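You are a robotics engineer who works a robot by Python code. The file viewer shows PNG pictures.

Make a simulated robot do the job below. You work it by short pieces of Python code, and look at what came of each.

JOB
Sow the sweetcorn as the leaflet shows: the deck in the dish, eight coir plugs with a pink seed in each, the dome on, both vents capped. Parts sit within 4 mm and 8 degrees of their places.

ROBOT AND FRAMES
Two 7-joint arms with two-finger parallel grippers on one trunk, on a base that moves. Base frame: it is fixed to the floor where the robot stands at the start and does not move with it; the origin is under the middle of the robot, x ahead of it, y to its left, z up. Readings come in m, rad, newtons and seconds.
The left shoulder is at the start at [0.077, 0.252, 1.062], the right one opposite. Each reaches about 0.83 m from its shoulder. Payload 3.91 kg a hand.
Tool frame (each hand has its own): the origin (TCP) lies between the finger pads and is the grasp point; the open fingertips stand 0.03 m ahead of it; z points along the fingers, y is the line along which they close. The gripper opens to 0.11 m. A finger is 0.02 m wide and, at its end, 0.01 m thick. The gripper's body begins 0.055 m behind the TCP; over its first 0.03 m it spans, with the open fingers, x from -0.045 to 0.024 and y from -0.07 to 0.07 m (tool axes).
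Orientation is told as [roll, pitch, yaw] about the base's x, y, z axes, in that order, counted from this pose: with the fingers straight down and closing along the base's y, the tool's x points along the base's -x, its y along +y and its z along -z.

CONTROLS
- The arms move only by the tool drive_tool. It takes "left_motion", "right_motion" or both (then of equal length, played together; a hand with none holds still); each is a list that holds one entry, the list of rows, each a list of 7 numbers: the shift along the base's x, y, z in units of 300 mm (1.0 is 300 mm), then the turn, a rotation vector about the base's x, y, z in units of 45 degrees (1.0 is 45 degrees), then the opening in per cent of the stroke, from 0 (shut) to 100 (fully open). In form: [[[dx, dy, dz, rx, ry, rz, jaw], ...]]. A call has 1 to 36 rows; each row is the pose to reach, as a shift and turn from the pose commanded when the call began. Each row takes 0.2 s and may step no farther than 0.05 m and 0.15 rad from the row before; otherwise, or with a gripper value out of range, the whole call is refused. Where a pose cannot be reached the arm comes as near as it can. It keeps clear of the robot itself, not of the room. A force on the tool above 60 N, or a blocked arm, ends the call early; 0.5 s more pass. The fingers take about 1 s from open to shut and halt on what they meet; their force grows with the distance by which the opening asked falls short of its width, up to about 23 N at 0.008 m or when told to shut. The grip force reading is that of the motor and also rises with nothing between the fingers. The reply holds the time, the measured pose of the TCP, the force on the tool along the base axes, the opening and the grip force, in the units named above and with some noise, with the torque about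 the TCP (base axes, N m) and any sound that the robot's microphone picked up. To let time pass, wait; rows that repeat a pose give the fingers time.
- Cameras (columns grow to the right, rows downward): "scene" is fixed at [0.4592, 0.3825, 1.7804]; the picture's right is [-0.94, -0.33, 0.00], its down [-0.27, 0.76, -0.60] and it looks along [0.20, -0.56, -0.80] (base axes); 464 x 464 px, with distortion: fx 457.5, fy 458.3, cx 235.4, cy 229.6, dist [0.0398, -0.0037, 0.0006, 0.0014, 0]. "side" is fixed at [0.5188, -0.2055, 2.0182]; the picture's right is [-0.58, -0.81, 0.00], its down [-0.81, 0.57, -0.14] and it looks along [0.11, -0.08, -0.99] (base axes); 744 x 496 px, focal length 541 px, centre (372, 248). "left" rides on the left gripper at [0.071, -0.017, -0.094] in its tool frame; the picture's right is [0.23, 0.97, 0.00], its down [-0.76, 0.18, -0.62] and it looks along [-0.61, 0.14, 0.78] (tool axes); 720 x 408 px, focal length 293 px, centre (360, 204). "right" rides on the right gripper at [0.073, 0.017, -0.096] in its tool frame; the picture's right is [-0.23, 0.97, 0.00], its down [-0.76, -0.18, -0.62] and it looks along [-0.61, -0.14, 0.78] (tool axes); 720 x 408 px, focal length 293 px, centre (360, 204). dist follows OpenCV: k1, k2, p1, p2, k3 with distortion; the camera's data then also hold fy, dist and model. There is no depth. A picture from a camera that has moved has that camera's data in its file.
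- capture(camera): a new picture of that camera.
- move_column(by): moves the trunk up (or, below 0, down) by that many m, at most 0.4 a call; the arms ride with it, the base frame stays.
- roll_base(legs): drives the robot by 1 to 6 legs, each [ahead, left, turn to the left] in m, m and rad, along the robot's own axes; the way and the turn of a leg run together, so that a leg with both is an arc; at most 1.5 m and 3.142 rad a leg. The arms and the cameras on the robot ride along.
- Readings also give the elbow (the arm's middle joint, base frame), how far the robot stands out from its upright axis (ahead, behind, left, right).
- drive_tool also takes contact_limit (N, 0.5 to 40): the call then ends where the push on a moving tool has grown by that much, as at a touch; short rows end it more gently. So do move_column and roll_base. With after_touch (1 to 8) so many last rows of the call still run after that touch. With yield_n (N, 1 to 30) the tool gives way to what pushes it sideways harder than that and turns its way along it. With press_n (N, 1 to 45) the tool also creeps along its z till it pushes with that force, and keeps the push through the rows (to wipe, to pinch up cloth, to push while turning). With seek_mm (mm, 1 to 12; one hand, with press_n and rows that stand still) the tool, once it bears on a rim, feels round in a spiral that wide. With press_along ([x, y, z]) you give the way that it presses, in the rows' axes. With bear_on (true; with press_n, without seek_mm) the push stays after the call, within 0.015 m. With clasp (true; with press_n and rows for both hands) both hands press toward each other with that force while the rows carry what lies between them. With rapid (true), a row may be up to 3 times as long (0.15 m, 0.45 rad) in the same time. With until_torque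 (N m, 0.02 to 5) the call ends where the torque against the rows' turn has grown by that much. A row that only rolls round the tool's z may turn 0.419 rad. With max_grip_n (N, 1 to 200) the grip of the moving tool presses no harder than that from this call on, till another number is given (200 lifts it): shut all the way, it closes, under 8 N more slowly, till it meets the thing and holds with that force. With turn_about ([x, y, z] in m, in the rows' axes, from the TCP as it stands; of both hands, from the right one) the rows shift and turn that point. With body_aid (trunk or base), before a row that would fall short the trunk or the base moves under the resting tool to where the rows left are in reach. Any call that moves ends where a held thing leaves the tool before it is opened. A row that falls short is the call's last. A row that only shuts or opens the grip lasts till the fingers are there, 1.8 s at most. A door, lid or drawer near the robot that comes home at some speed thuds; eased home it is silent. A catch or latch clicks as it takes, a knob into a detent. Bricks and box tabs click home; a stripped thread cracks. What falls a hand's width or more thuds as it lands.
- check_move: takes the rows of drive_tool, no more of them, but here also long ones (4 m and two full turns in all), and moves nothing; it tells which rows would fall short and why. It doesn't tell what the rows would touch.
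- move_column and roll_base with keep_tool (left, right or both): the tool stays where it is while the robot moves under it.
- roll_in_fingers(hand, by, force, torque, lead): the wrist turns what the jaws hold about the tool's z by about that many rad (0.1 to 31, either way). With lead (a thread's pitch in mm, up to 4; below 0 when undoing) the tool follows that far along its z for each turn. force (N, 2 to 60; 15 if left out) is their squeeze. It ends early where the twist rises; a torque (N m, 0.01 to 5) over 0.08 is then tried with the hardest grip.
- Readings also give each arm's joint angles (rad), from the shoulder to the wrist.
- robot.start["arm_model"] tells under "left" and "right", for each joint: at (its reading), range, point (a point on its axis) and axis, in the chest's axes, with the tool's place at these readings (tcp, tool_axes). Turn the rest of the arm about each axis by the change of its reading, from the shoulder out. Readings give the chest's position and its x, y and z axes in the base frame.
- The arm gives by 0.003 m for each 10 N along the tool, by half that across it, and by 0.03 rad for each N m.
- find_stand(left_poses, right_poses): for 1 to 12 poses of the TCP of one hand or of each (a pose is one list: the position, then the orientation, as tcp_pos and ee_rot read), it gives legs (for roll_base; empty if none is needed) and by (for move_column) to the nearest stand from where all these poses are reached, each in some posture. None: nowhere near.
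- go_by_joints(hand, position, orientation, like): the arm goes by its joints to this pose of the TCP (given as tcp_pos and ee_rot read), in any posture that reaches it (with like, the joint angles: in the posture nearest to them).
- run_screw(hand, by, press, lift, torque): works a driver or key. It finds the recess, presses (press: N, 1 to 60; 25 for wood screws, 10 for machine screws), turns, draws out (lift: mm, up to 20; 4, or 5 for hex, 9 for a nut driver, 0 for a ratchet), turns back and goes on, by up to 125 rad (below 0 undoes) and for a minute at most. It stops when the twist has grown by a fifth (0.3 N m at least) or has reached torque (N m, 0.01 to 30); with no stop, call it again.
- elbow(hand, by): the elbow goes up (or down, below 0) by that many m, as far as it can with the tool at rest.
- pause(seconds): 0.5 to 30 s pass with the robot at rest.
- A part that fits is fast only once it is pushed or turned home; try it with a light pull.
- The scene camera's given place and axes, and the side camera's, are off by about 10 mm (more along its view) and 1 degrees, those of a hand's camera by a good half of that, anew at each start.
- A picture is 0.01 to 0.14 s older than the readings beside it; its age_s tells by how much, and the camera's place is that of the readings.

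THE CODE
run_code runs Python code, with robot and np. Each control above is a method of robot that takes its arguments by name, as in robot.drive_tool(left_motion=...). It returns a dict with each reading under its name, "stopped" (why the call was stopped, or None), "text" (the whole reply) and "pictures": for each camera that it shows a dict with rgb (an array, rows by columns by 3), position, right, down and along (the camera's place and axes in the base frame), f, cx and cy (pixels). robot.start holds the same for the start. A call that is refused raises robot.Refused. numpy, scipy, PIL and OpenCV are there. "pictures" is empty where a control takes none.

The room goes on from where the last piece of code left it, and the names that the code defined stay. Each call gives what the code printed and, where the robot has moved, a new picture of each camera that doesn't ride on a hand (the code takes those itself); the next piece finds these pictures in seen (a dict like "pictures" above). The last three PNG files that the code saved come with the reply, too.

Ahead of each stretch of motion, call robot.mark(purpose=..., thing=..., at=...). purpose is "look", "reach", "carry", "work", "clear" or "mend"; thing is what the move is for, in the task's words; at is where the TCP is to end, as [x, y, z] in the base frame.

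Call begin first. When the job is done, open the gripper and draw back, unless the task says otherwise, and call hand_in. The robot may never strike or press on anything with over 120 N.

Request:
begin()

```text
The code runs in /workdir/runs/start0.
clock: 0.0
left_tcp_pos: [0.4358, 0.2267, 1.0828]
left_ee_rot: [0.0, 0.0, -0.001]
left_ft_force: [-0.2, 0.1, 0.2]
left_moment: [-0.02, -0.01, 0.0]
left_width: 0.11
left_grip_force: 0.0
left_joint angles: [2.372, 0.813, -1.199, 1.923, -1.199, 2.011, -1.915]
left_elbow: [0.317, 0.4738, 1.13]
right_tcp_pos: [0.3511, -0.507, 1.071]
right_ee_rot: [0.0, 0.0, 0.0]
right_ft_force: [0.7, 0.1, -0.2]
right_moment: [0.0, -0.01, 0.0]
right_width: 0.1096
right_grip_force: 0.0
right_joint angles: [0.953, 2.019, -0.119, 1.892, 2.065, -1.71, 0.241]
right_elbow: [0.0526, -0.5546, 1.2012]
trunk travel left (down, up): [-0.325, 0.189]
robot x, y, heading: [0.0015, -0.0015, 0.001]
stands out: [0.482, 0.311, 0.549, 0.626]
chest position: [0.0611, 0.0006, 1.0718]
chest axes: [[0.8457, 0.0, -0.5337], [0.0, 1.0, 0.0], [0.5337, 0.0, 0.8457]]
at 0 s; pictures: scene, side
```

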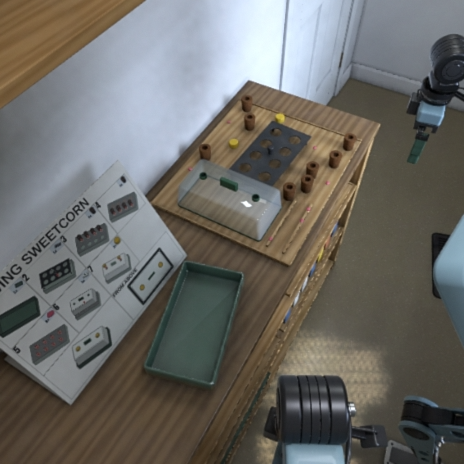

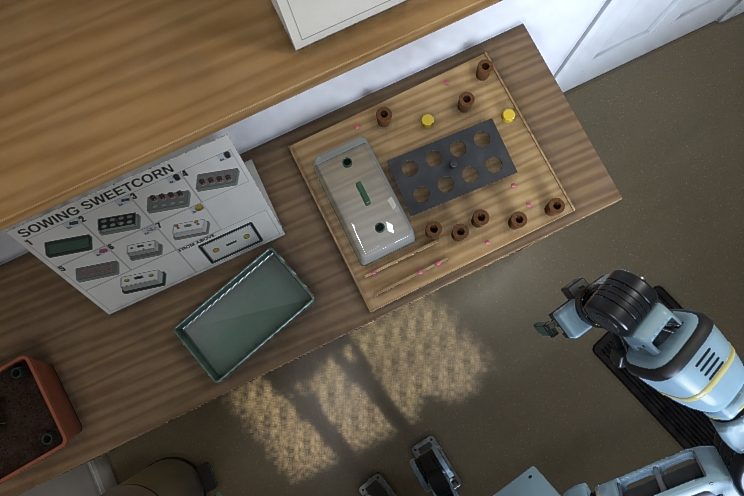

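```python
import os, json
from PIL import Image
print(os.getcwd(), os.listdir('.'))
print(robot.start.keys())
for k,v in robot.start.items():
    if k not in('pictures','text'): print(k, v)
for k,p in robot.start['pictures'].items():
    print(k, {a:b for a,b in p.items() if a!='rgb'})
def up(rgb, box, s, name):
    im=Image.fromarray(np.asarray(rgb).astype(np.uint8)).crop(box)
    im=im.resize((int(im.width*s),int(im.height*s)),Image.LANCZOS); im.save(name)
P0=robot.start['pictures']
up(P0['side']['rgb'],(0,120,300,330),4,'a.png')
up(P0['side']['rgb'],(280,30,620,320),4,'b.png')
up(P0['scene']['rgb'],(0,150,220,410),5,'c.png')
print([m for m in dir(robot) if not m.startswith('_')])
```

```text
/workdir/runs/start0 ['now.json', '.link', '.new', '.mark', '.shown', 'printed.txt', 'pics']
dict_keys(['stopped', 'text', 'clock', 'left_tcp_pos', 'left_ee_rot', 'left_ft_force', 'left_moment', 'left_width', 'left_grip_force', 'left_joint angles', 'left_elbow', 'right_tcp_pos', 'right_ee_rot', 'right_ft_force', 'right_moment', 'right_width', 'right_grip_force', 'right_joint angles', 'right_elbow', 'trunk travel left (down, up)', 'robot x, y, heading', 'stands out', 'chest position', 'chest axes', 'pictures', 'arm_model'])
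stopped None
clock 0.0
left_tcp_pos [0.4358, 0.2267, 1.0828]
left_ee_rot [0.0, 0.0, -0.001]
left_ft_force [-0.2, 0.1, 0.2]
left_moment [-0.02, -0.01, 0.0]
left_width 0.11
left_grip_force 0.0
left_joint angles [2.372, 0.813, -1.199, 1.923, -1.199, 2.011, -1.915]
left_elbow [0.317, 0.4738, 1.13]
right_tcp_pos [0.3511, -0.507, 1.071]
right_ee_rot [0.0, 0.0, 0.0]
right_ft_force [0.7, 0.1, -0.2]
right_moment [0.0, -0.01, 0.0]
right_width 0.1096
right_grip_force 0.0
right_joint angles [0.953, 2.019, -0.119, 1.892, 2.065, -1.71, 0.241]
right_elbow [0.0526, -0.5546, 1.2012]
trunk travel left (down, up) [-0.325, 0.189]
robot x, y, heading [0.0015, -0.0015, 0.001]
stands out [0.482, 0.311, 0.549, 0.626]
chest position [0.0611, 0.0006, 1.0718]
chest axes [[0.8457, 0.0, -0.5337], [0.0, 1.0, 0.0], [0.5337, 0.0, 0.8457]]
arm_model {'left': {'at': [2.37173, 0.81332, -1.19852, 1.92353, -1.19852, 2.00992, -1.9155], 'range': [[-1.15192, 2.96706], [-0.40143, 2.56563], [-2.56563, 2.56563], [0.03491, 2.51327], [-2.86234, 2.86234], [-2.00713, 2.00713], [-3.00197, 3.00197]], 'point': [[0.02, 0.182, 0.0], [0.02, 0.252, 0.0], [0.0678, 0.3245, 0.0493], [0.1855, 0.4746, 0.1864], [0.2042, 0.4047, 0.2593], [0.2109, 0.2268, 0.3686], [0.2402, 0.2268, 0.3221]], 'axis': [[0.0, -1.0, 0.0], [-0.718, 0.0, 0.6961], [-0.4783, -0.7265, -0.4933], [0.8527, -0.2499, -0.4586], [-0.0318, 0.8516, -0.5232], [0.7958, 0.3383, 0.5022], [-0.5338, 0.0003, 0.8456]], 'slides': [False, False, False, False, False, False, False], 'tcp': [0.3123, 0.2267, 0.208], 'tool_axes': [[-0.8456, -0.0004, -0.5338], [-0.0002, 1.0, -0.0005], [0.5338, -0.0003, -0.8456]]}, 'right': {'at': [0.95382, 2.01952, -0.11833, 1.89246, 2.06403, -1.7099, 0.24103], 'range': [[-1.15192, 2.96706], [-0.40143, 2.56563], [-2.56563, 2.56563], [0.03491, 2.51327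], [-2.86234, 2.86234], [-2.00713, 2.00713], [-3.00197, 3.00197]], 'point': [[0.02, -0.182, 0.0], [0.02, -0.252, 0.0], [-0.0153, -0.342, 0.0251], [-0.0779, -0.5534, 0.106], [-0.009, -0.5563, 0.1822], [0.1454, -0.5069, 0.3139], [0.1748, -0.5069, 0.2674]], 'axis': [[0.0, -1.0, 0.0], [-0.5786, 0.0, -0.8156], [-0.3538, -0.901, 0.251], [-0.6614, 0.4308, 0.614], [0.7393, 0.2363, 0.6306], [0.2018, -0.9711, 0.1274], [0.5338, 0.0, -0.8456]], 'slides': [False, False, False, False, False, False, False], 'tcp': [0.2468, -0.5069, 0.1533], 'tool_axes': [[-0.8456, 0.0002, -0.5338], [0.0001, 1.0, 0.0001], [0.5338, 0.0, -0.8456]]}}
scene {'position': array([0.4592, 0.3825, 1.7804]), 'right': array([-0.9424, -0.3344,  0.    ]), 'down': array([-0.2683,  0.7563, -0.5967]), 'along': array([ 0.1995, -0.5623, -0.8025]), 'f': 457.5, 'cx': 235.4, 'cy': 229.6, 'fy': 458.3, 'dist': array([ 0.0398, -0.0037,  0.0006,  0.0014,  0.    ]), 'model': 'radial', 'age_s': 0.052}
right {'position': array([ 0.2787, -0.4919,  1.1658]), 'right': array([ 0.227 ,  0.9739, -0.0011]), 'down': array([ 0.7608, -0.1766,  0.6245]), 'along': array([ 0.6081, -0.1426, -0.781 ]), 'f': 293.3, 'cx': 360.0, 'cy': 204.0, 'age_s': 0.043}
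left {'position': array([0.3638, 0.2101, 1.177 ]), 'right': array([-2.267e-01,  9.739e-01, -2.000e-04]), 'down': array([0.761 , 0.1772, 0.6241]), 'along': array([ 0.6079,  0.1414, -0.7814]), 'f': 293.3, 'cx': 360.0, 'cy': 204.0, 'age_s': 0.023}
side {'position': array([ 0.5188, -0.2055,  2.0182]), 'right': array([-0.5796, -0.8149,  0.    ]), 'down': array([-0.8073,  0.5742, -0.1365]), 'along': array([ 0.1112, -0.0791, -0.9906]), 'f': 541.1, 'cx': 372.0, 'cy': 248.0, 'age_s': 0.081}
['Refused', 'start']
at 0 s; pictures: a.png, b.png, c.png
```

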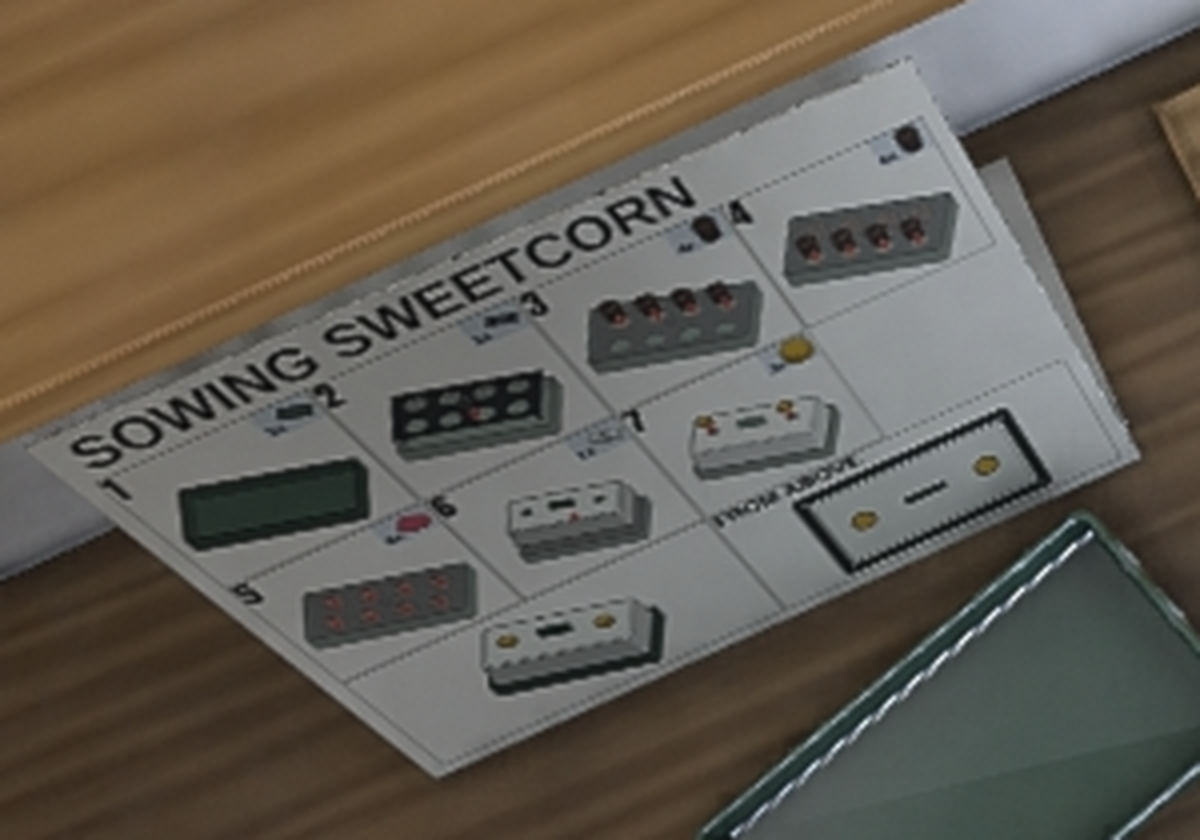

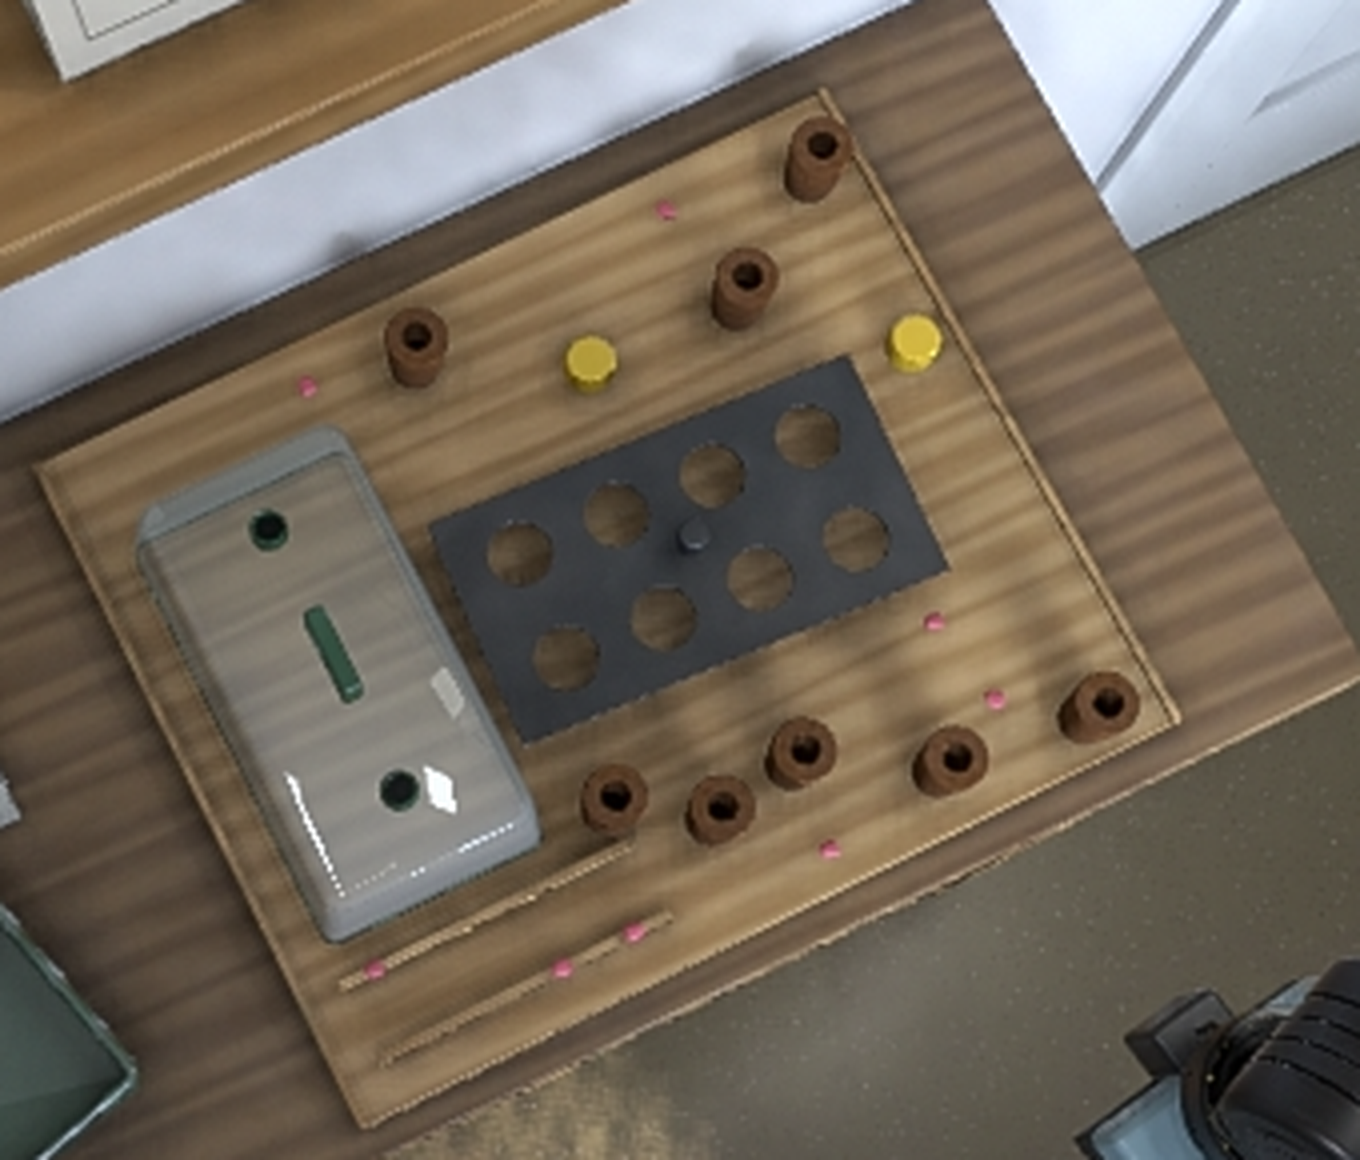

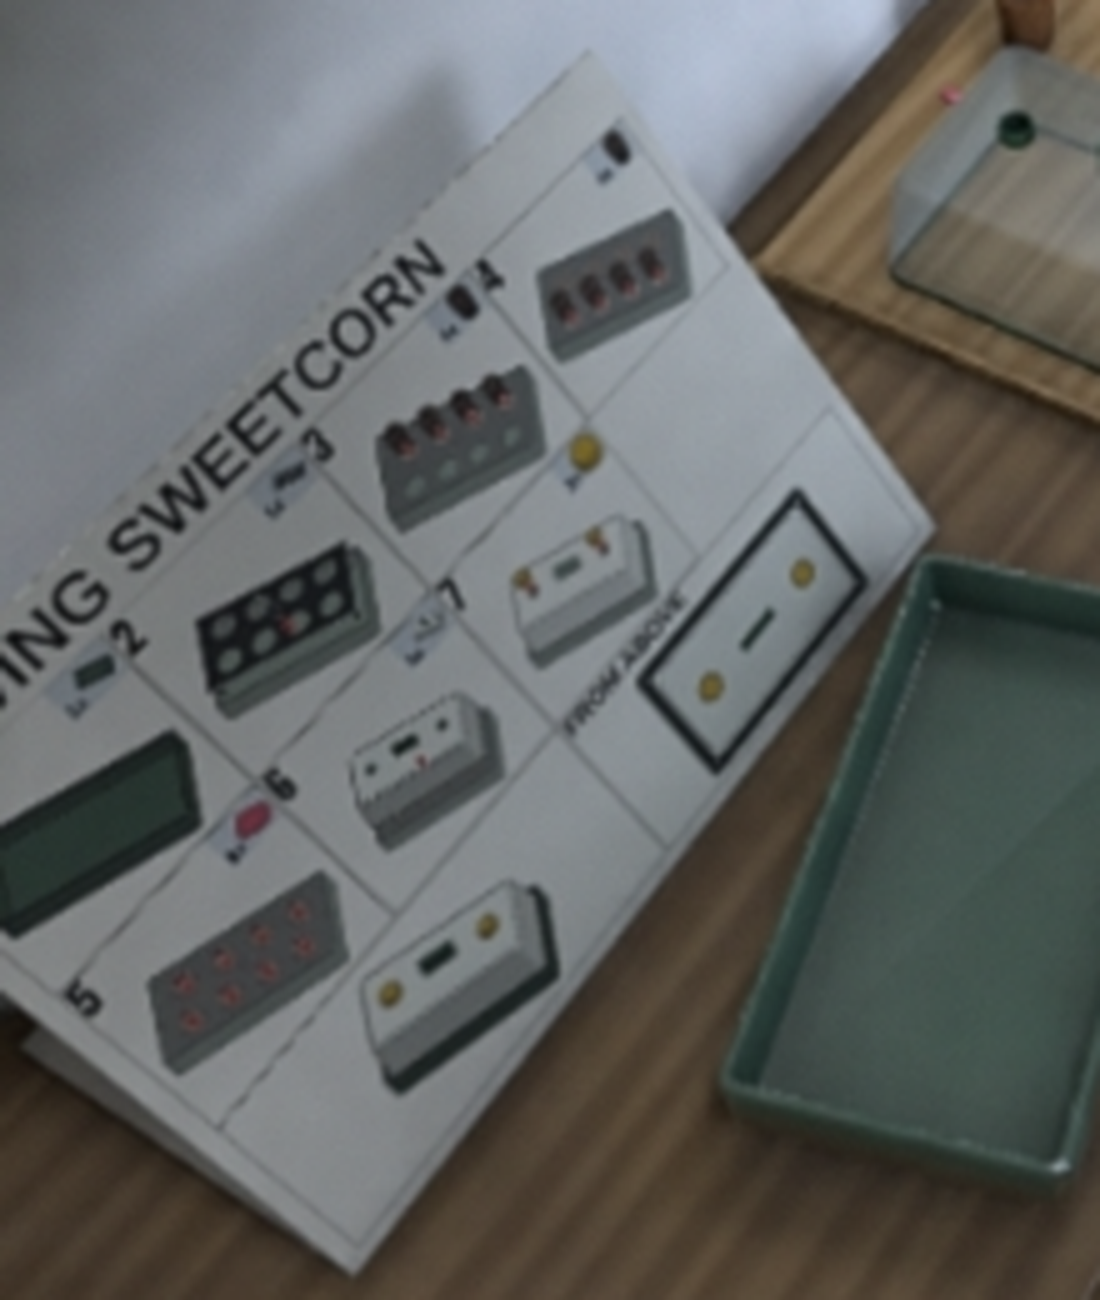

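```python
up(P0['left']['rgb'],(0,0,720,408),2,'a.png')
up(P0['right']['rgb'],(0,0,720,408),2,'b.png')
up(P0['scene']['rgb'],(140,70,390,280),5,'c.png')
print(os.listdir('pics'))
print(robot.start['text'])
```

```text
['001_scene.png', '000_scene.png', '000_left.json', '000_left.png', '000_scene.json', '001_side.png', '001_side.json', '000_right.png', '000_side.json', '001_scene.json', '000_right.json', '000_side.png']
clock: 0.0
left_tcp_pos: [0.4358, 0.2267, 1.0828]
left_ee_rot: [0.0, 0.0, -0.001]
left_ft_force: [-0.2, 0.1, 0.2]
left_moment: [-0.02, -0.01, 0.0]
left_width: 0.11
left_grip_force: 0.0
left_joint angles: [2.372, 0.813, -1.199, 1.923, -1.199, 2.011, -1.915]
left_elbow: [0.317, 0.4738, 1.13]
right_tcp_pos: [0.3511, -0.507, 1.071]
right_ee_rot: [0.0, 0.0, 0.0]
right_ft_force: [0.7, 0.1, -0.2]
right_moment: [0.0, -0.01, 0.0]
right_width: 0.1096
right_grip_force: 0.0
right_joint angles: [0.953, 2.019, -0.119, 1.892, 2.065, -1.71, 0.241]
right_elbow: [0.0526, -0.5546, 1.2012]
trunk travel left (down, up): [-0.325, 0.189]
robot x, y, heading: [0.0015, -0.0015, 0.001]
stands out: [0.482, 0.311, 0.549, 0.626]
chest position: [0.0611, 0.0006, 1.0718]
chest axes: [[0.8457, 0.0, -0.5337], [0.0, 1.0, 0.0], [0.5337, 0.0, 0.8457]]
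at 0 s; pictures: a.png, b.png, c.png
```

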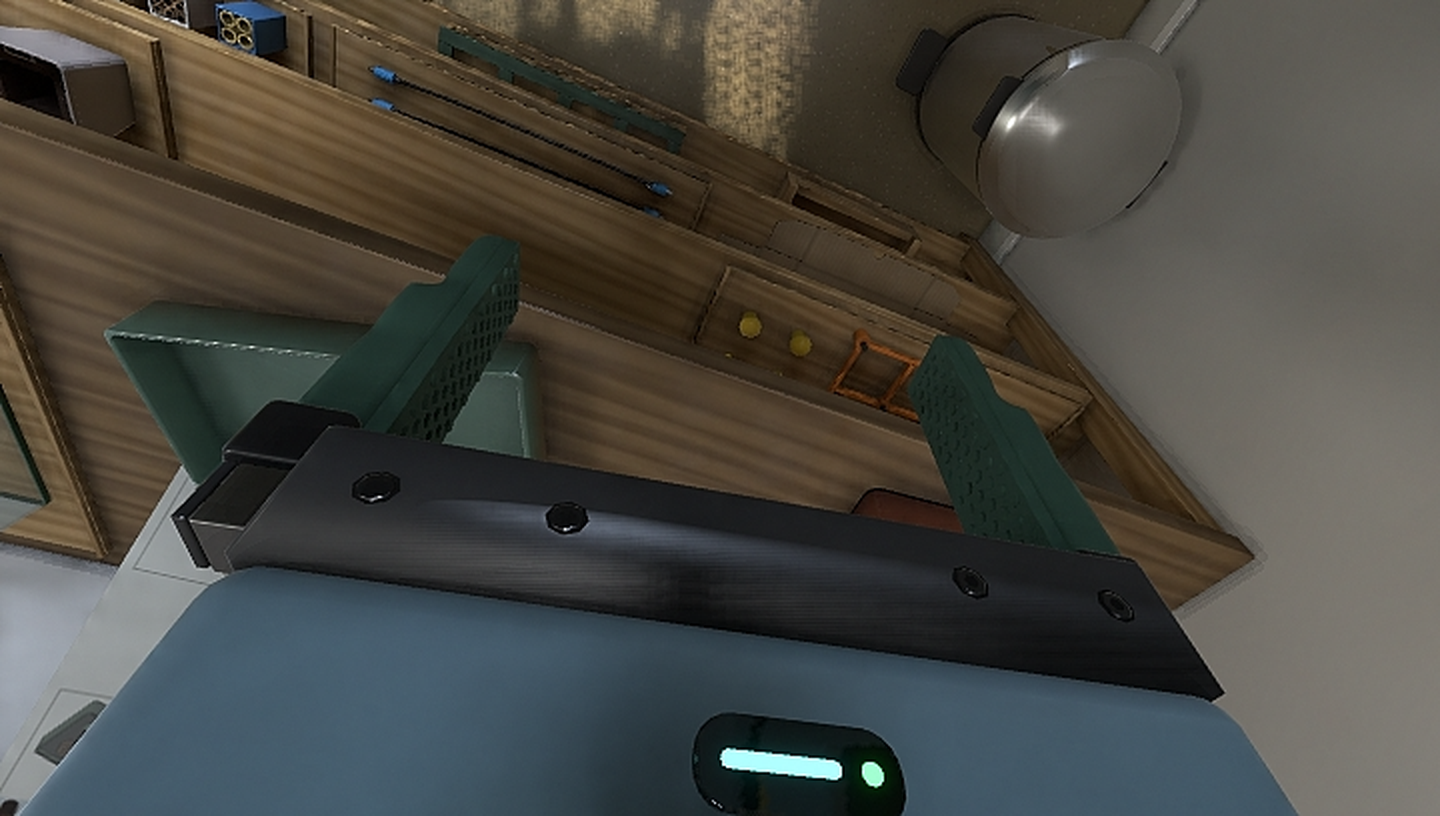

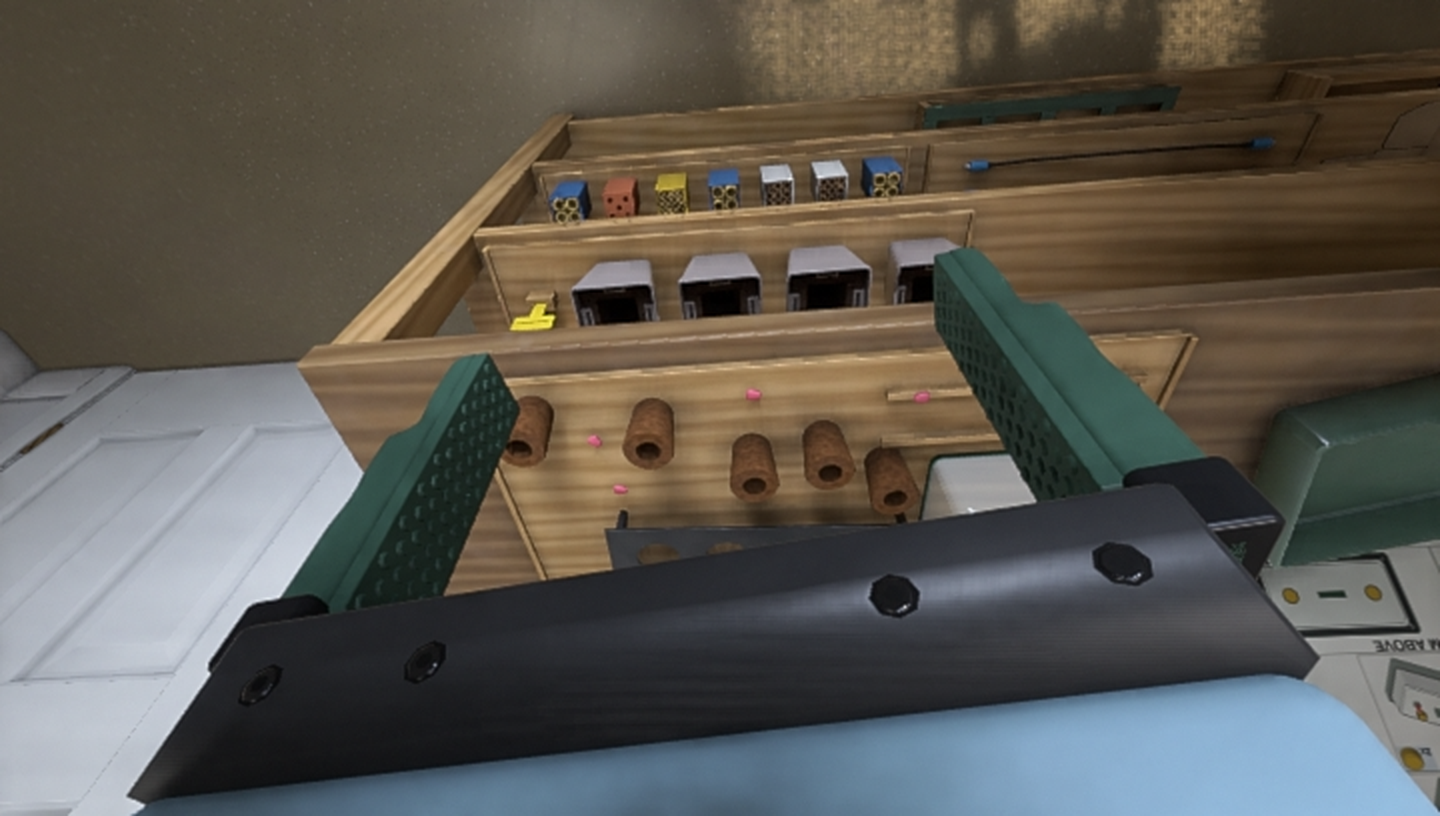

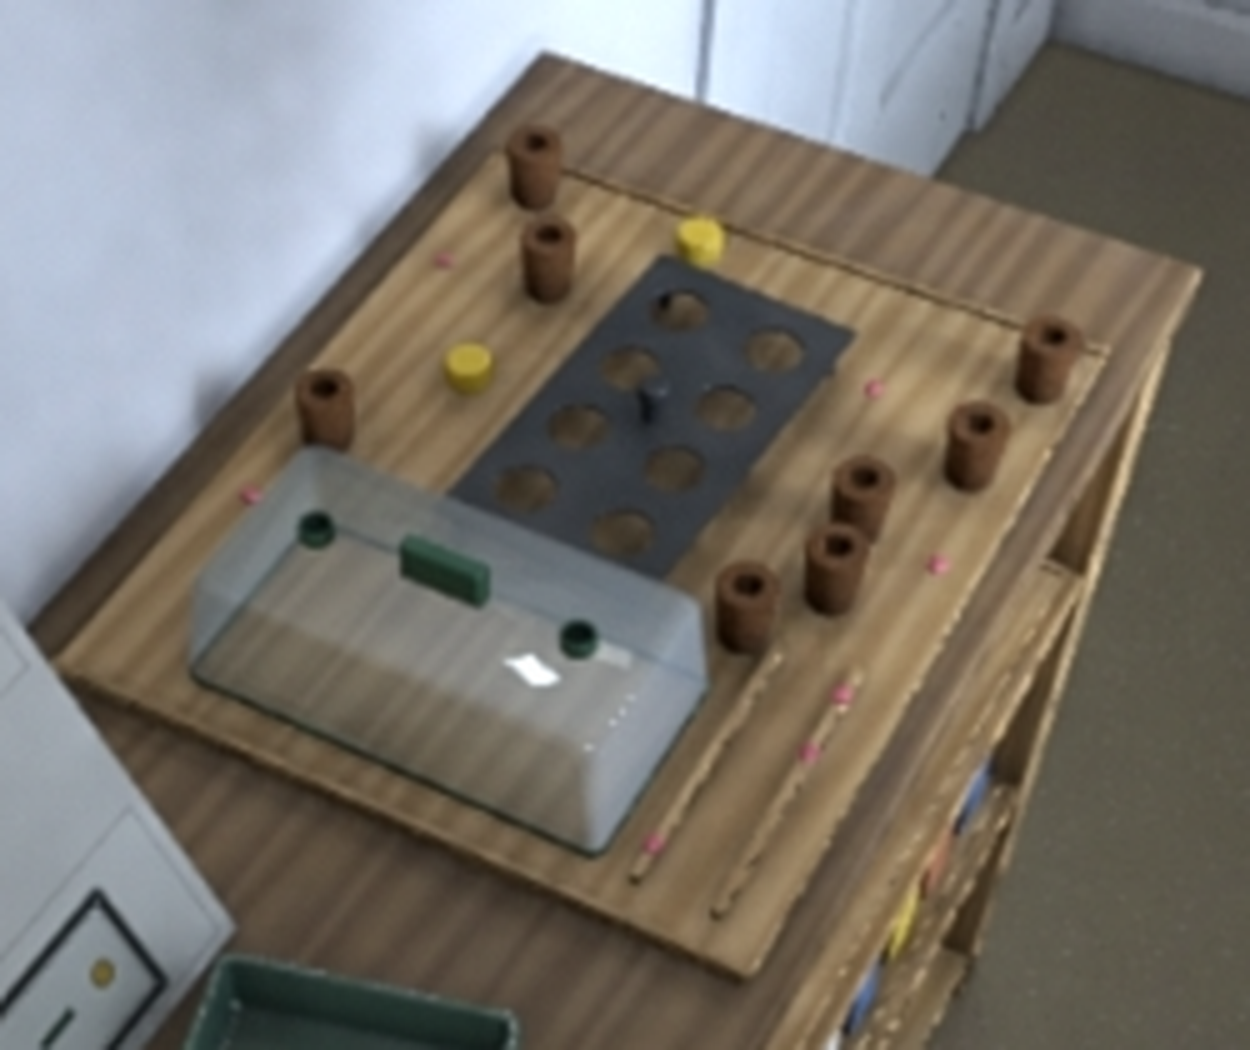

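```python
import cv2
from scipy.optimize import least_squares
from scipy.spatial.transform import Rotation as Rot
np.set_printoptions(precision=4,suppress=True,linewidth=160)
def camR(c): 
    R=np.array([c['right'],c['down'],c['along']],float)
    u,s,vt=np.linalg.svd(R); return u@vt
def proj(c,X):
    X=np.atleast_2d(np.array(X,float)); q=(X-np.array(c['position']))@camR(c).T
    x=q[:,0]/q[:,2]; y=q[:,1]/q[:,2]
    if 'dist' in c:
        k1,k2,p1,p2,k3=c['dist']; r2=x*x+y*y; k=1+k1*r2+k2*r2**2+k3*r2**3
        x,y=x*k+2*p1*x*y+p2*(r2+2*x*x), y*k+p1*(r2+2*y*y)+2*p2*x*y
    return np.stack([c['cx']+c['f']*x,c['cy']+c.get('fy',c['f'])*y],1)
def ray(c,uv):
    x=(uv[0]-c['cx'])/c['f']; y=(uv[1]-c['cy'])/c.get('fy',c['f'])
    if 'dist' in c:
        x,y=cv2.undistortPoints(np.array([[[x,y]]],float),np.eye(3),np.array(c['dist'],float))[0,0]
    d=camR(c).T@np.array([x,y,1.]); return np.array(c['position'],float),d/np.linalg.norm(d)
def onz(c,uv,z):
    o,d=ray(c,uv); return o+d*(z-o[2])/d[2]
def tri(obs):
    A=np.zeros((3,3)); b=np.zeros(3)
    for c,uv in obs:
        o,d=ray(c,uv); M=np.eye(3)-np.outer(d,d); A+=M; b+=M@o
    X=np.linalg.solve(A,b)
    return X,[proj(c,X)[0]-np.array(uv) for c,uv in obs]
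def avgcap(cam,n=6):
    L=[robot.capture(camera=cam) for i in range(n)]
    p=dict(L[-1]['pictures'][cam]); p['rgb']=np.mean([np.asarray(l['pictures'][cam]['rgb'],float) for l in L],0)
    return p
r=robot.capture(camera='side'); print(r.keys(), r['text'])
S0=avgcap('side'); C0=avgcap('scene'); R0=avgcap('right'); L0=avgcap('left')
sb=lambda x,y:(280+x/4,30+y/4); cb=lambda x,y:(140+x/5,70+y/5); rb=lambda x,y:(x/2,y/2)
pts={'s1':[(307,387),(251,494),None],'s2':[(667,210),(444,260),None],'s3':[(934,622),(875,388),(620,489)],'s5':[(829,850),(938,565),(753,394)],
's6':[(634,932),(842,693),(922,397)],'s7':[(562,969),(809,752),None],'s8':[(376,970),(654,845),None],
'p1':[(417,335),(327,382),None],'p2':[(747,274),(550,233),None],'p3':[(822,143),(536,141),None],'p4':[(616,794),(750,583),(895,497)],'p5':[(722,805),(840,545),(828,472)],'p6':[(805,748),(868,478),(754,485)],'p7':[(957,759),(981,423),(648,451)],'p8':[(1108,702),(1054,335),(521,449)],
'c1':[(591,360),(468,360),None],'c2':[(916,340),(700,233),None],'knob':[(695,537),(652,390),None],
'dk1':[(430,525),(447,495),None],'dk2':[(848,355),(665,255),None],'dk3':[(950,568),(857,330),(607,529)],
'v1':[(268,528),(316,524),None],'v2':[(399,790),(578,633),None],
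'tr1':[(35,467),(55,662),None],'tr2':[(823,90),(497,152),None],'tr3':[(1181,720),(1108,347),None],'tr4':[(365,1128),(750,975),(1195,336)]}
for k,(a,b,c) in pts.items():
    X,res=tri([(S0,sb(*a)),(C0,cb(*b))]); s=f'{k} {X} {np.round(res,1).tolist()}'
    if c: X,res=tri([(S0,sb(*a)),(C0,cb(*b)),(R0,rb(*c))]); s+=f'  | {X} {np.round(res,1).tolist()}'
    print(s)
up(S0['rgb'],(160,230,330,400),7,'a.png'); up(C0['rgb'],(130,250,260,400),7,'b.png')
```

```text
dict_keys(['stopped', 'text', 'taken', 'pictures']) taken
s1 [ 0.8899 -0.4322  0.8447] [[1.8, 1.9], [-2.0, -0.6]]
s2 [ 0.8583 -0.6628  0.8381] [[1.8, 2.0], [-1.9, -0.6]]
s3 [ 0.5779 -0.64    0.8378] [[1.5, 1.7], [-1.7, -0.3]]  | [ 0.5785 -0.6366  0.8493] [[1.4, 1.0], [-1.6, -2.5], [2.8, -4.0]]
s5 [ 0.5103 -0.5142  0.8379] [[1.1, 1.3], [-1.3, -0.2]]  | [ 0.5131 -0.517   0.8435] [[1.9, -0.9], [-1.8, -2.6], [4.9, -6.6]]
s6 [ 0.5364 -0.3977  0.8499] [[1.0, 1.1], [-1.2, -0.2]]  | [ 0.5399 -0.4049  0.8464] [[2.5, -2.0], [-2.0, -1.7], [6.0, -6.4]]
s7 [ 0.5427 -0.354   0.85  ] [[1.0, 1.1], [-1.2, -0.2]]
s8 [ 0.6007 -0.2717  0.8495] [[1.0, 1.1], [-1.2, -0.3]]
p1 [ 0.865  -0.49    0.8868] [[2.0, 2.2], [-2.2, -0.7]]
p2 [ 0.7899 -0.6605  0.8797] [[2.1, 2.3], [-2.2, -0.6]]
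p3 [ 0.8265 -0.7405  0.8794] [[2.2, 2.5], [-2.3, -0.7]]
p4 [ 0.5994 -0.429   0.88  ] [[1.5, 1.6], [-1.8, -0.4]]  | [ 0.6018 -0.4346  0.8785] [[2.8, -0.6], [-2.1, -1.7], [4.5, -4.5]]
p5 [ 0.5617 -0.4717  0.8793] [[1.5, 1.7], [-1.8, -0.4]]  | [ 0.5641 -0.477   0.8797] [[2.9, -0.6], [-2.1, -2.0], [5.1, -5.4]]
p6 [ 0.5603 -0.527   0.8773] [[1.7, 1.9], [-2.0, -0.4]]  | [ 0.5619 -0.5287  0.8829] [[2.4, 0.3], [-2.1, -2.4], [4.2, -5.1]]
p7 [ 0.5098 -0.5898  0.8768] [[1.2, 1.4], [-1.4, -0.2]]  | [ 0.5115 -0.5881  0.8872] [[1.5, 0.3], [-1.5, -2.7], [4.1, -5.7]]
p8 [ 0.4865 -0.6757  0.8754] [[1.5, 1.7], [-1.7, -0.2]]  | [ 0.4884 -0.6664  0.8924] [[0.3, 1.8], [-1.8, -2.8], [1.6, -4.8]]
c1 [ 0.8086 -0.5702  0.8507] [[1.7, 1.8], [-1.8, -0.5]]
c2 [ 0.7122 -0.7273  0.8484] [[1.7, 1.9], [-1.8, -0.4]]
knob [ 0.6885 -0.5461  0.8851] [[1.2, 1.3], [-1.4, -0.3]]
dk1 [ 0.774  -0.4345  0.882 ] [[2.3, 2.5], [-2.6, -0.7]]
dk2 [ 0.724  -0.6853  0.8615] [[2.0, 2.2], [-2.1, -0.5]]
dk3 [ 0.5959 -0.6562  0.8636] [[1.4, 1.5], [-1.5, -0.3]]  | [ 0.596  -0.6516  0.8739] [[1.0, 1.4], [-1.5, -2.0], [1.5, -2.8]]
v1 [ 0.8146 -0.3564  0.9219] [[1.8, 1.9], [-2.0, -0.6]]
v2 [ 0.6634 -0.3312  0.9219] [[1.3, 1.4], [-1.5, -0.4]]
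tr1 [ 0.9387 -0.2808  0.848 ] [[2.0, 1.9], [-2.2, -0.7]]
tr2 [ 0.8667 -0.7845  0.8287] [[2.0, 2.3], [-2.1, -0.6]]
tr3 [ 0.4547 -0.7167  0.8404] [[1.3, 1.5], [-1.5, -0.2]]
tr4 [ 0.5354 -0.2175  0.8439] [[0.8, 1.0], [-1.1, -0.2]]  | [ 0.5403 -0.2254  0.8328] [[2.5, -2.9], [-2.6, -1.0], [8.3, -7.1]]
at 0 s; pictures: a.png, b.png
```

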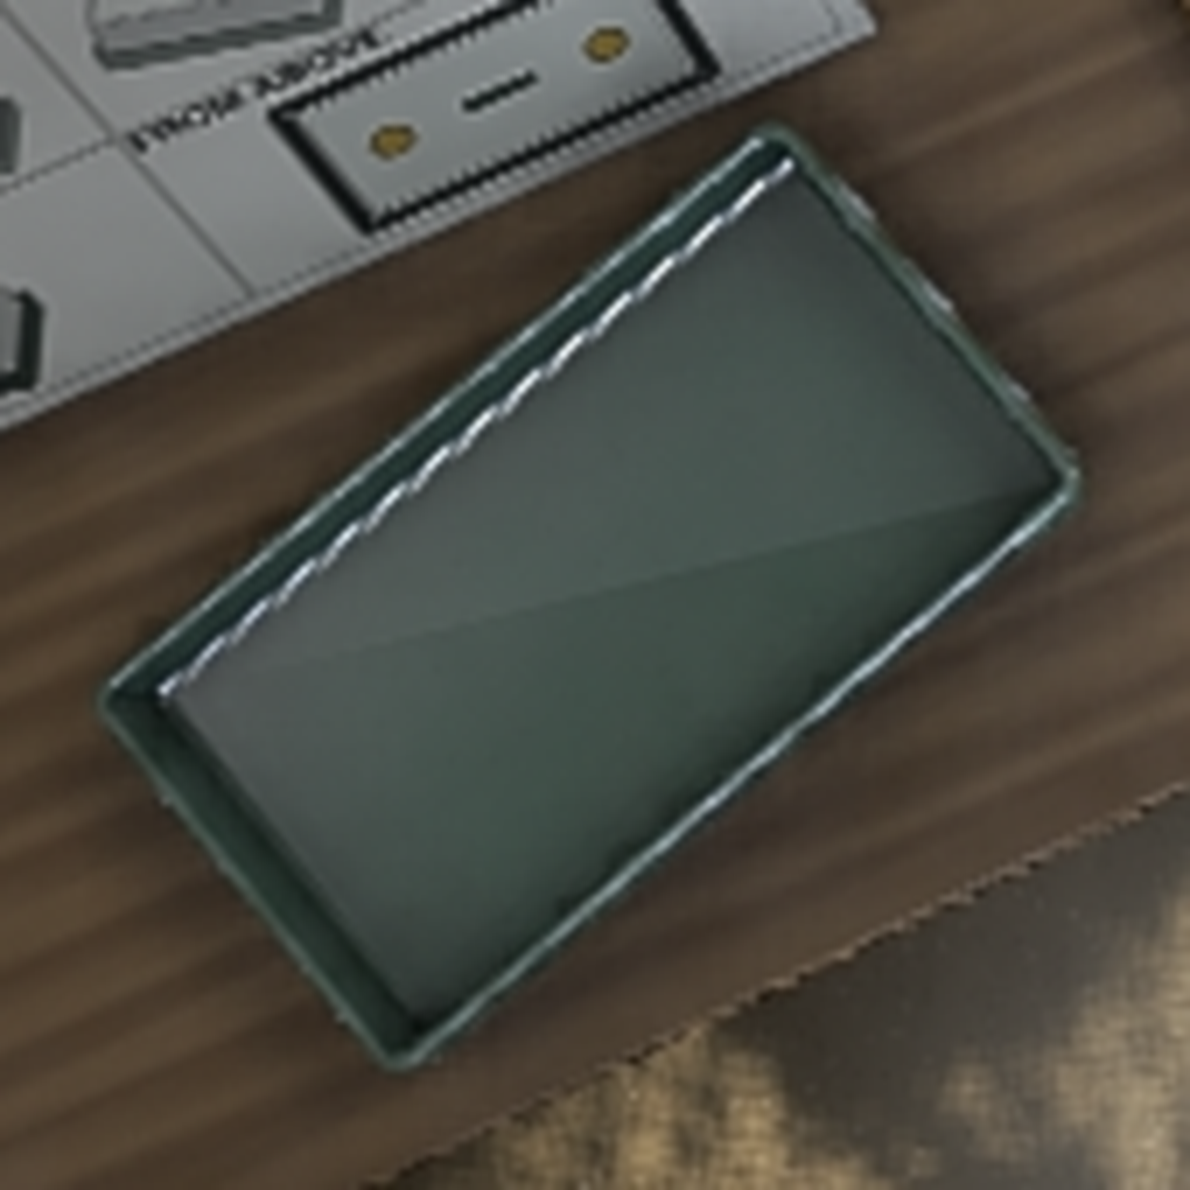

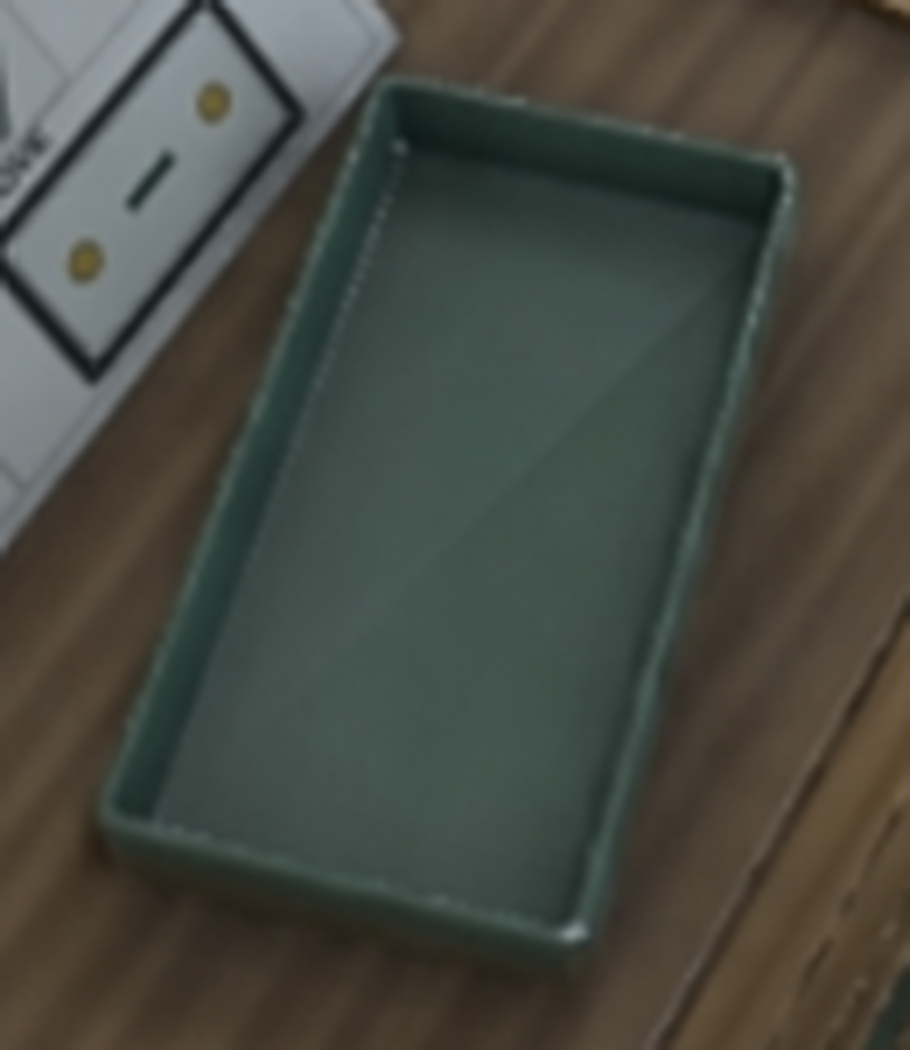

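```python
sa=lambda x,y:(160+x/7,230+y/7); ca=lambda x,y:(130+x/7,250+y/7)
sl=lambda x,y:(x/4,120+y/4); cl=lambda x,y:(x/5,150+y/5)
Q={'dishBR':(sa(770,120),ca(380,75)),'dishFR':(sa(1085,485),ca(795,160)),'dishFL':(sa(400,1075),ca(585,945)),'dishBL':(sa(92,705),ca(100,820)),
'leafTR':(sl(910,57),cl(588,50)),'leafBR':(sl(1140,457),cl(935,527)),'leafBL':(sl(440,778),cl(355,1275)),
'tabBR':((524.5,24),cb(545,52)),'tabFR':((622,199),cb(1203,268))}
for k,(a,b) in Q.items():
    X,res=tri([(S0,a),(C0,b)]); print(k,X,np.round(res,1).tolist())
# shelf edge: planes through the edge in both pictures
def plane(c,a,b):
    o,d1=ray(c,a); _,d2=ray(c,b); n=np.cross(d1,d2); n/=np.linalg.norm(n); return n,n@o
n1,e1=plane(S0,(0,230),(500,2)); n2,e2=plane(C0,(0,108),(142,0))
for y in (0.2,0,-0.3,-0.6):
    print('shelf',np.linalg.solve(np.array([n1,n2,[0,1,0]]),[e1,e2,y]))
for uv in [(622,199),(400,307),(200,405),(20,490)]: print('edge',onz(S0,uv,0.835))
for uv in [(600,345),(660,290),(700,450),(530,468),(425,437),(378,474)]: print('floor',onz(S0,uv,0.05))
up(S0['rgb'],(330,250,744,496),3,'a.png'); up(C0['rgb'],(0,0,464,464),2.5,'b.png')
```

```text
dishBR [ 0.7689 -0.1219  0.8824] [[1.4, 1.4], [-1.8, -0.5]]
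dishFR [ 0.6254 -0.1366  0.8832] [[0.6, 0.6], [-0.7, -0.2]]
dishFL [0.5989 0.1233 0.886 ] [[0.9, 0.9], [-1.3, -0.3]]
dishBL [0.7401 0.1375 0.89  ] [[1.0, 0.9], [-1.3, -0.3]]
leafTR [ 0.9324 -0.1897  1.0916] [[2.5, 2.3], [-2.7, -0.9]]
leafBR [ 0.7829 -0.1617  0.8407] [[1.4, 1.3], [-1.7, -0.4]]
leafBL [0.855  0.2412 0.8495] [[1.3, 0.9], [-1.7, -0.3]]
tabBR [ 0.8737 -0.9061  0.8211] [[1.8, 2.1], [-1.8, -0.5]]
tabFR [ 0.4124 -0.825   0.8251] [[1.4, 1.5], [-1.5, -0.2]]
shelf [0.8458 0.2    1.4624]
shelf [0.8107 0.     1.4649]
shelf [ 0.7581 -0.3     1.4686]
shelf [ 0.7055 -0.6     1.4724]
edge [ 0.4178 -0.8194  0.835 ]
edge [ 0.5108 -0.2745  0.835 ]
edge [0.5891 0.1925 0.835 ]
edge [0.6619 0.5908 0.835 ]
floor [-0.0197 -0.8251  0.05  ]
floor [ 0.0078 -1.126   0.05  ]
floor [-0.5044 -0.8834  0.05  ]
floor [-0.2079 -0.3628  0.05  ]
floor [ 0.0875 -0.1266  0.05  ]
floor [0.0822 0.0794 0.05  ]
at 0 s; pictures: a.png, b.png
```

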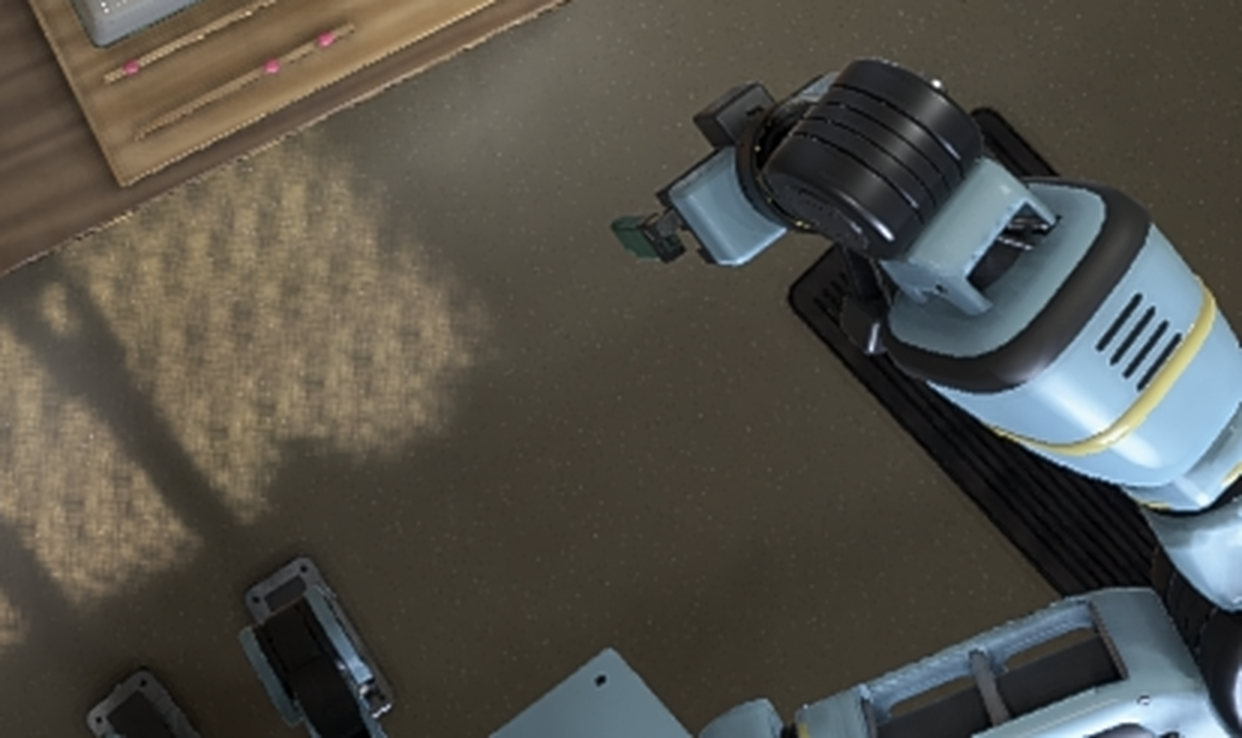

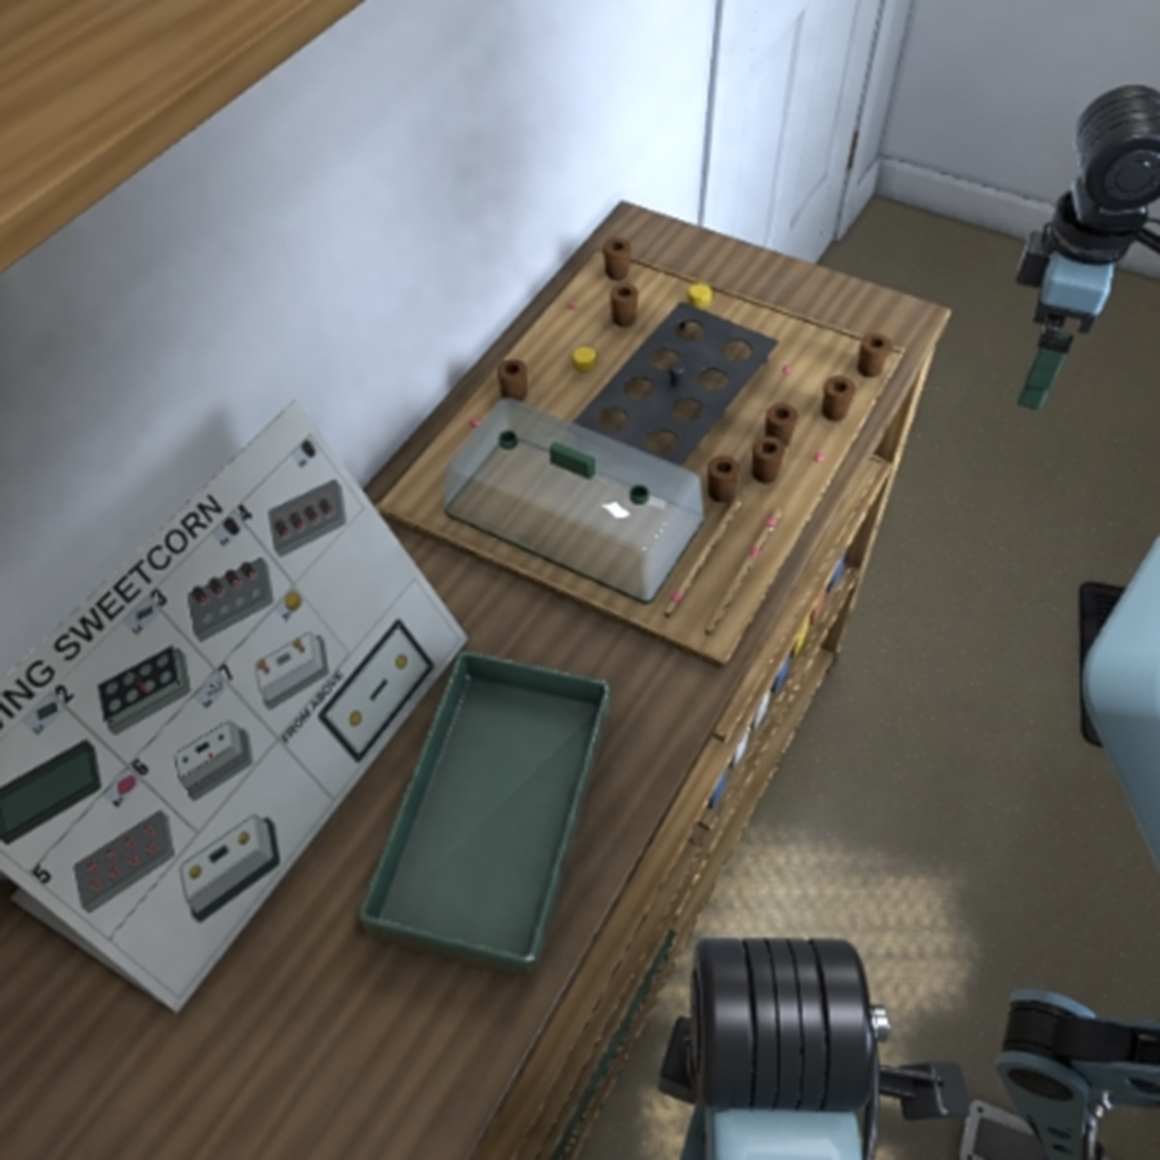

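```python
th=np.radians(-10.0); U=np.array([np.cos(th),np.sin(th),0]); V=np.array([-np.sin(th),np.cos(th),0])
for uv in [(556,92),(650,50),(740,12)]:
    X=onz(S0,uv,0.0); print('wall/floor',X,X@U)
for uv in [(336,104),(350,80)]:
    X=onz(C0,uv,0.0); print('wall/floor',X,X@U)
print('knee',tri([(S0,(423,450)),(C0,(412,404))]))
poses=[[0.8265,-0.7405,0.89,0,0,-0.17],[0.8265,-0.7405,1.0,0,0,-0.17],[0.89,-0.432,0.87,0,0,-0.17],[0.858,-0.663,0.87,0,0,-0.17],[0.4865,-0.6757,0.89,0,0,-0.17],
[0.705,0.10,0.90,0,0,0.1],[0.705,0.10,1.0,0,0,0.1],[0.683,0.0,0.98,0,0,1.67],[0.54,-0.354,0.87,0,0,-0.17]]
r=robot.find_stand(right_poses=poses); print(r)
r=robot.find_stand(right_poses=poses[:5]); print(r)
r=robot.find_stand(right_poses=poses[5:]); print(r)
```

```text
wall/floor [ 0.8304 -1.3124  0.    ] 1.0456570273117332
wall/floor [ 0.7523 -1.7242  0.    ] 1.04027323305443
wall/floor [ 0.6686 -2.121   0.    ] 1.0267803420625508
wall/floor [ 0.6448 -1.9599  0.    ] 0.9753079221474344
wall/floor [ 0.6121 -2.2215  0.    ] 0.9885403888457758
knee (array([ 0.15  , -0.12  ,  0.5067]), [array([2.7769, 4.4523]), array([-5.2798, -1.5781])])
{'stopped': None, 'text': 'legs: None\nby: None', 'legs': None, 'by': None, 'pictures': {}}
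{'stopped': None, 'text': 'legs: [[0.225, -0.225, 0.0], [0.0, 0.0, 0.524]]\nby: 0.0', 'legs': [[0.225, -0.225, 0.0], [0.0, 0.0, 0.524]], 'by': 0.0, 'pictures': {}}
{'stopped': None, 'text': 'legs: [[0.225, 0.075, 0.0]]\nby: 0.0', 'legs': [[0.225, 0.075, 0.0]], 'by': 0.0, 'pictures': {}}
at 0 s; pictures: scene, side
```

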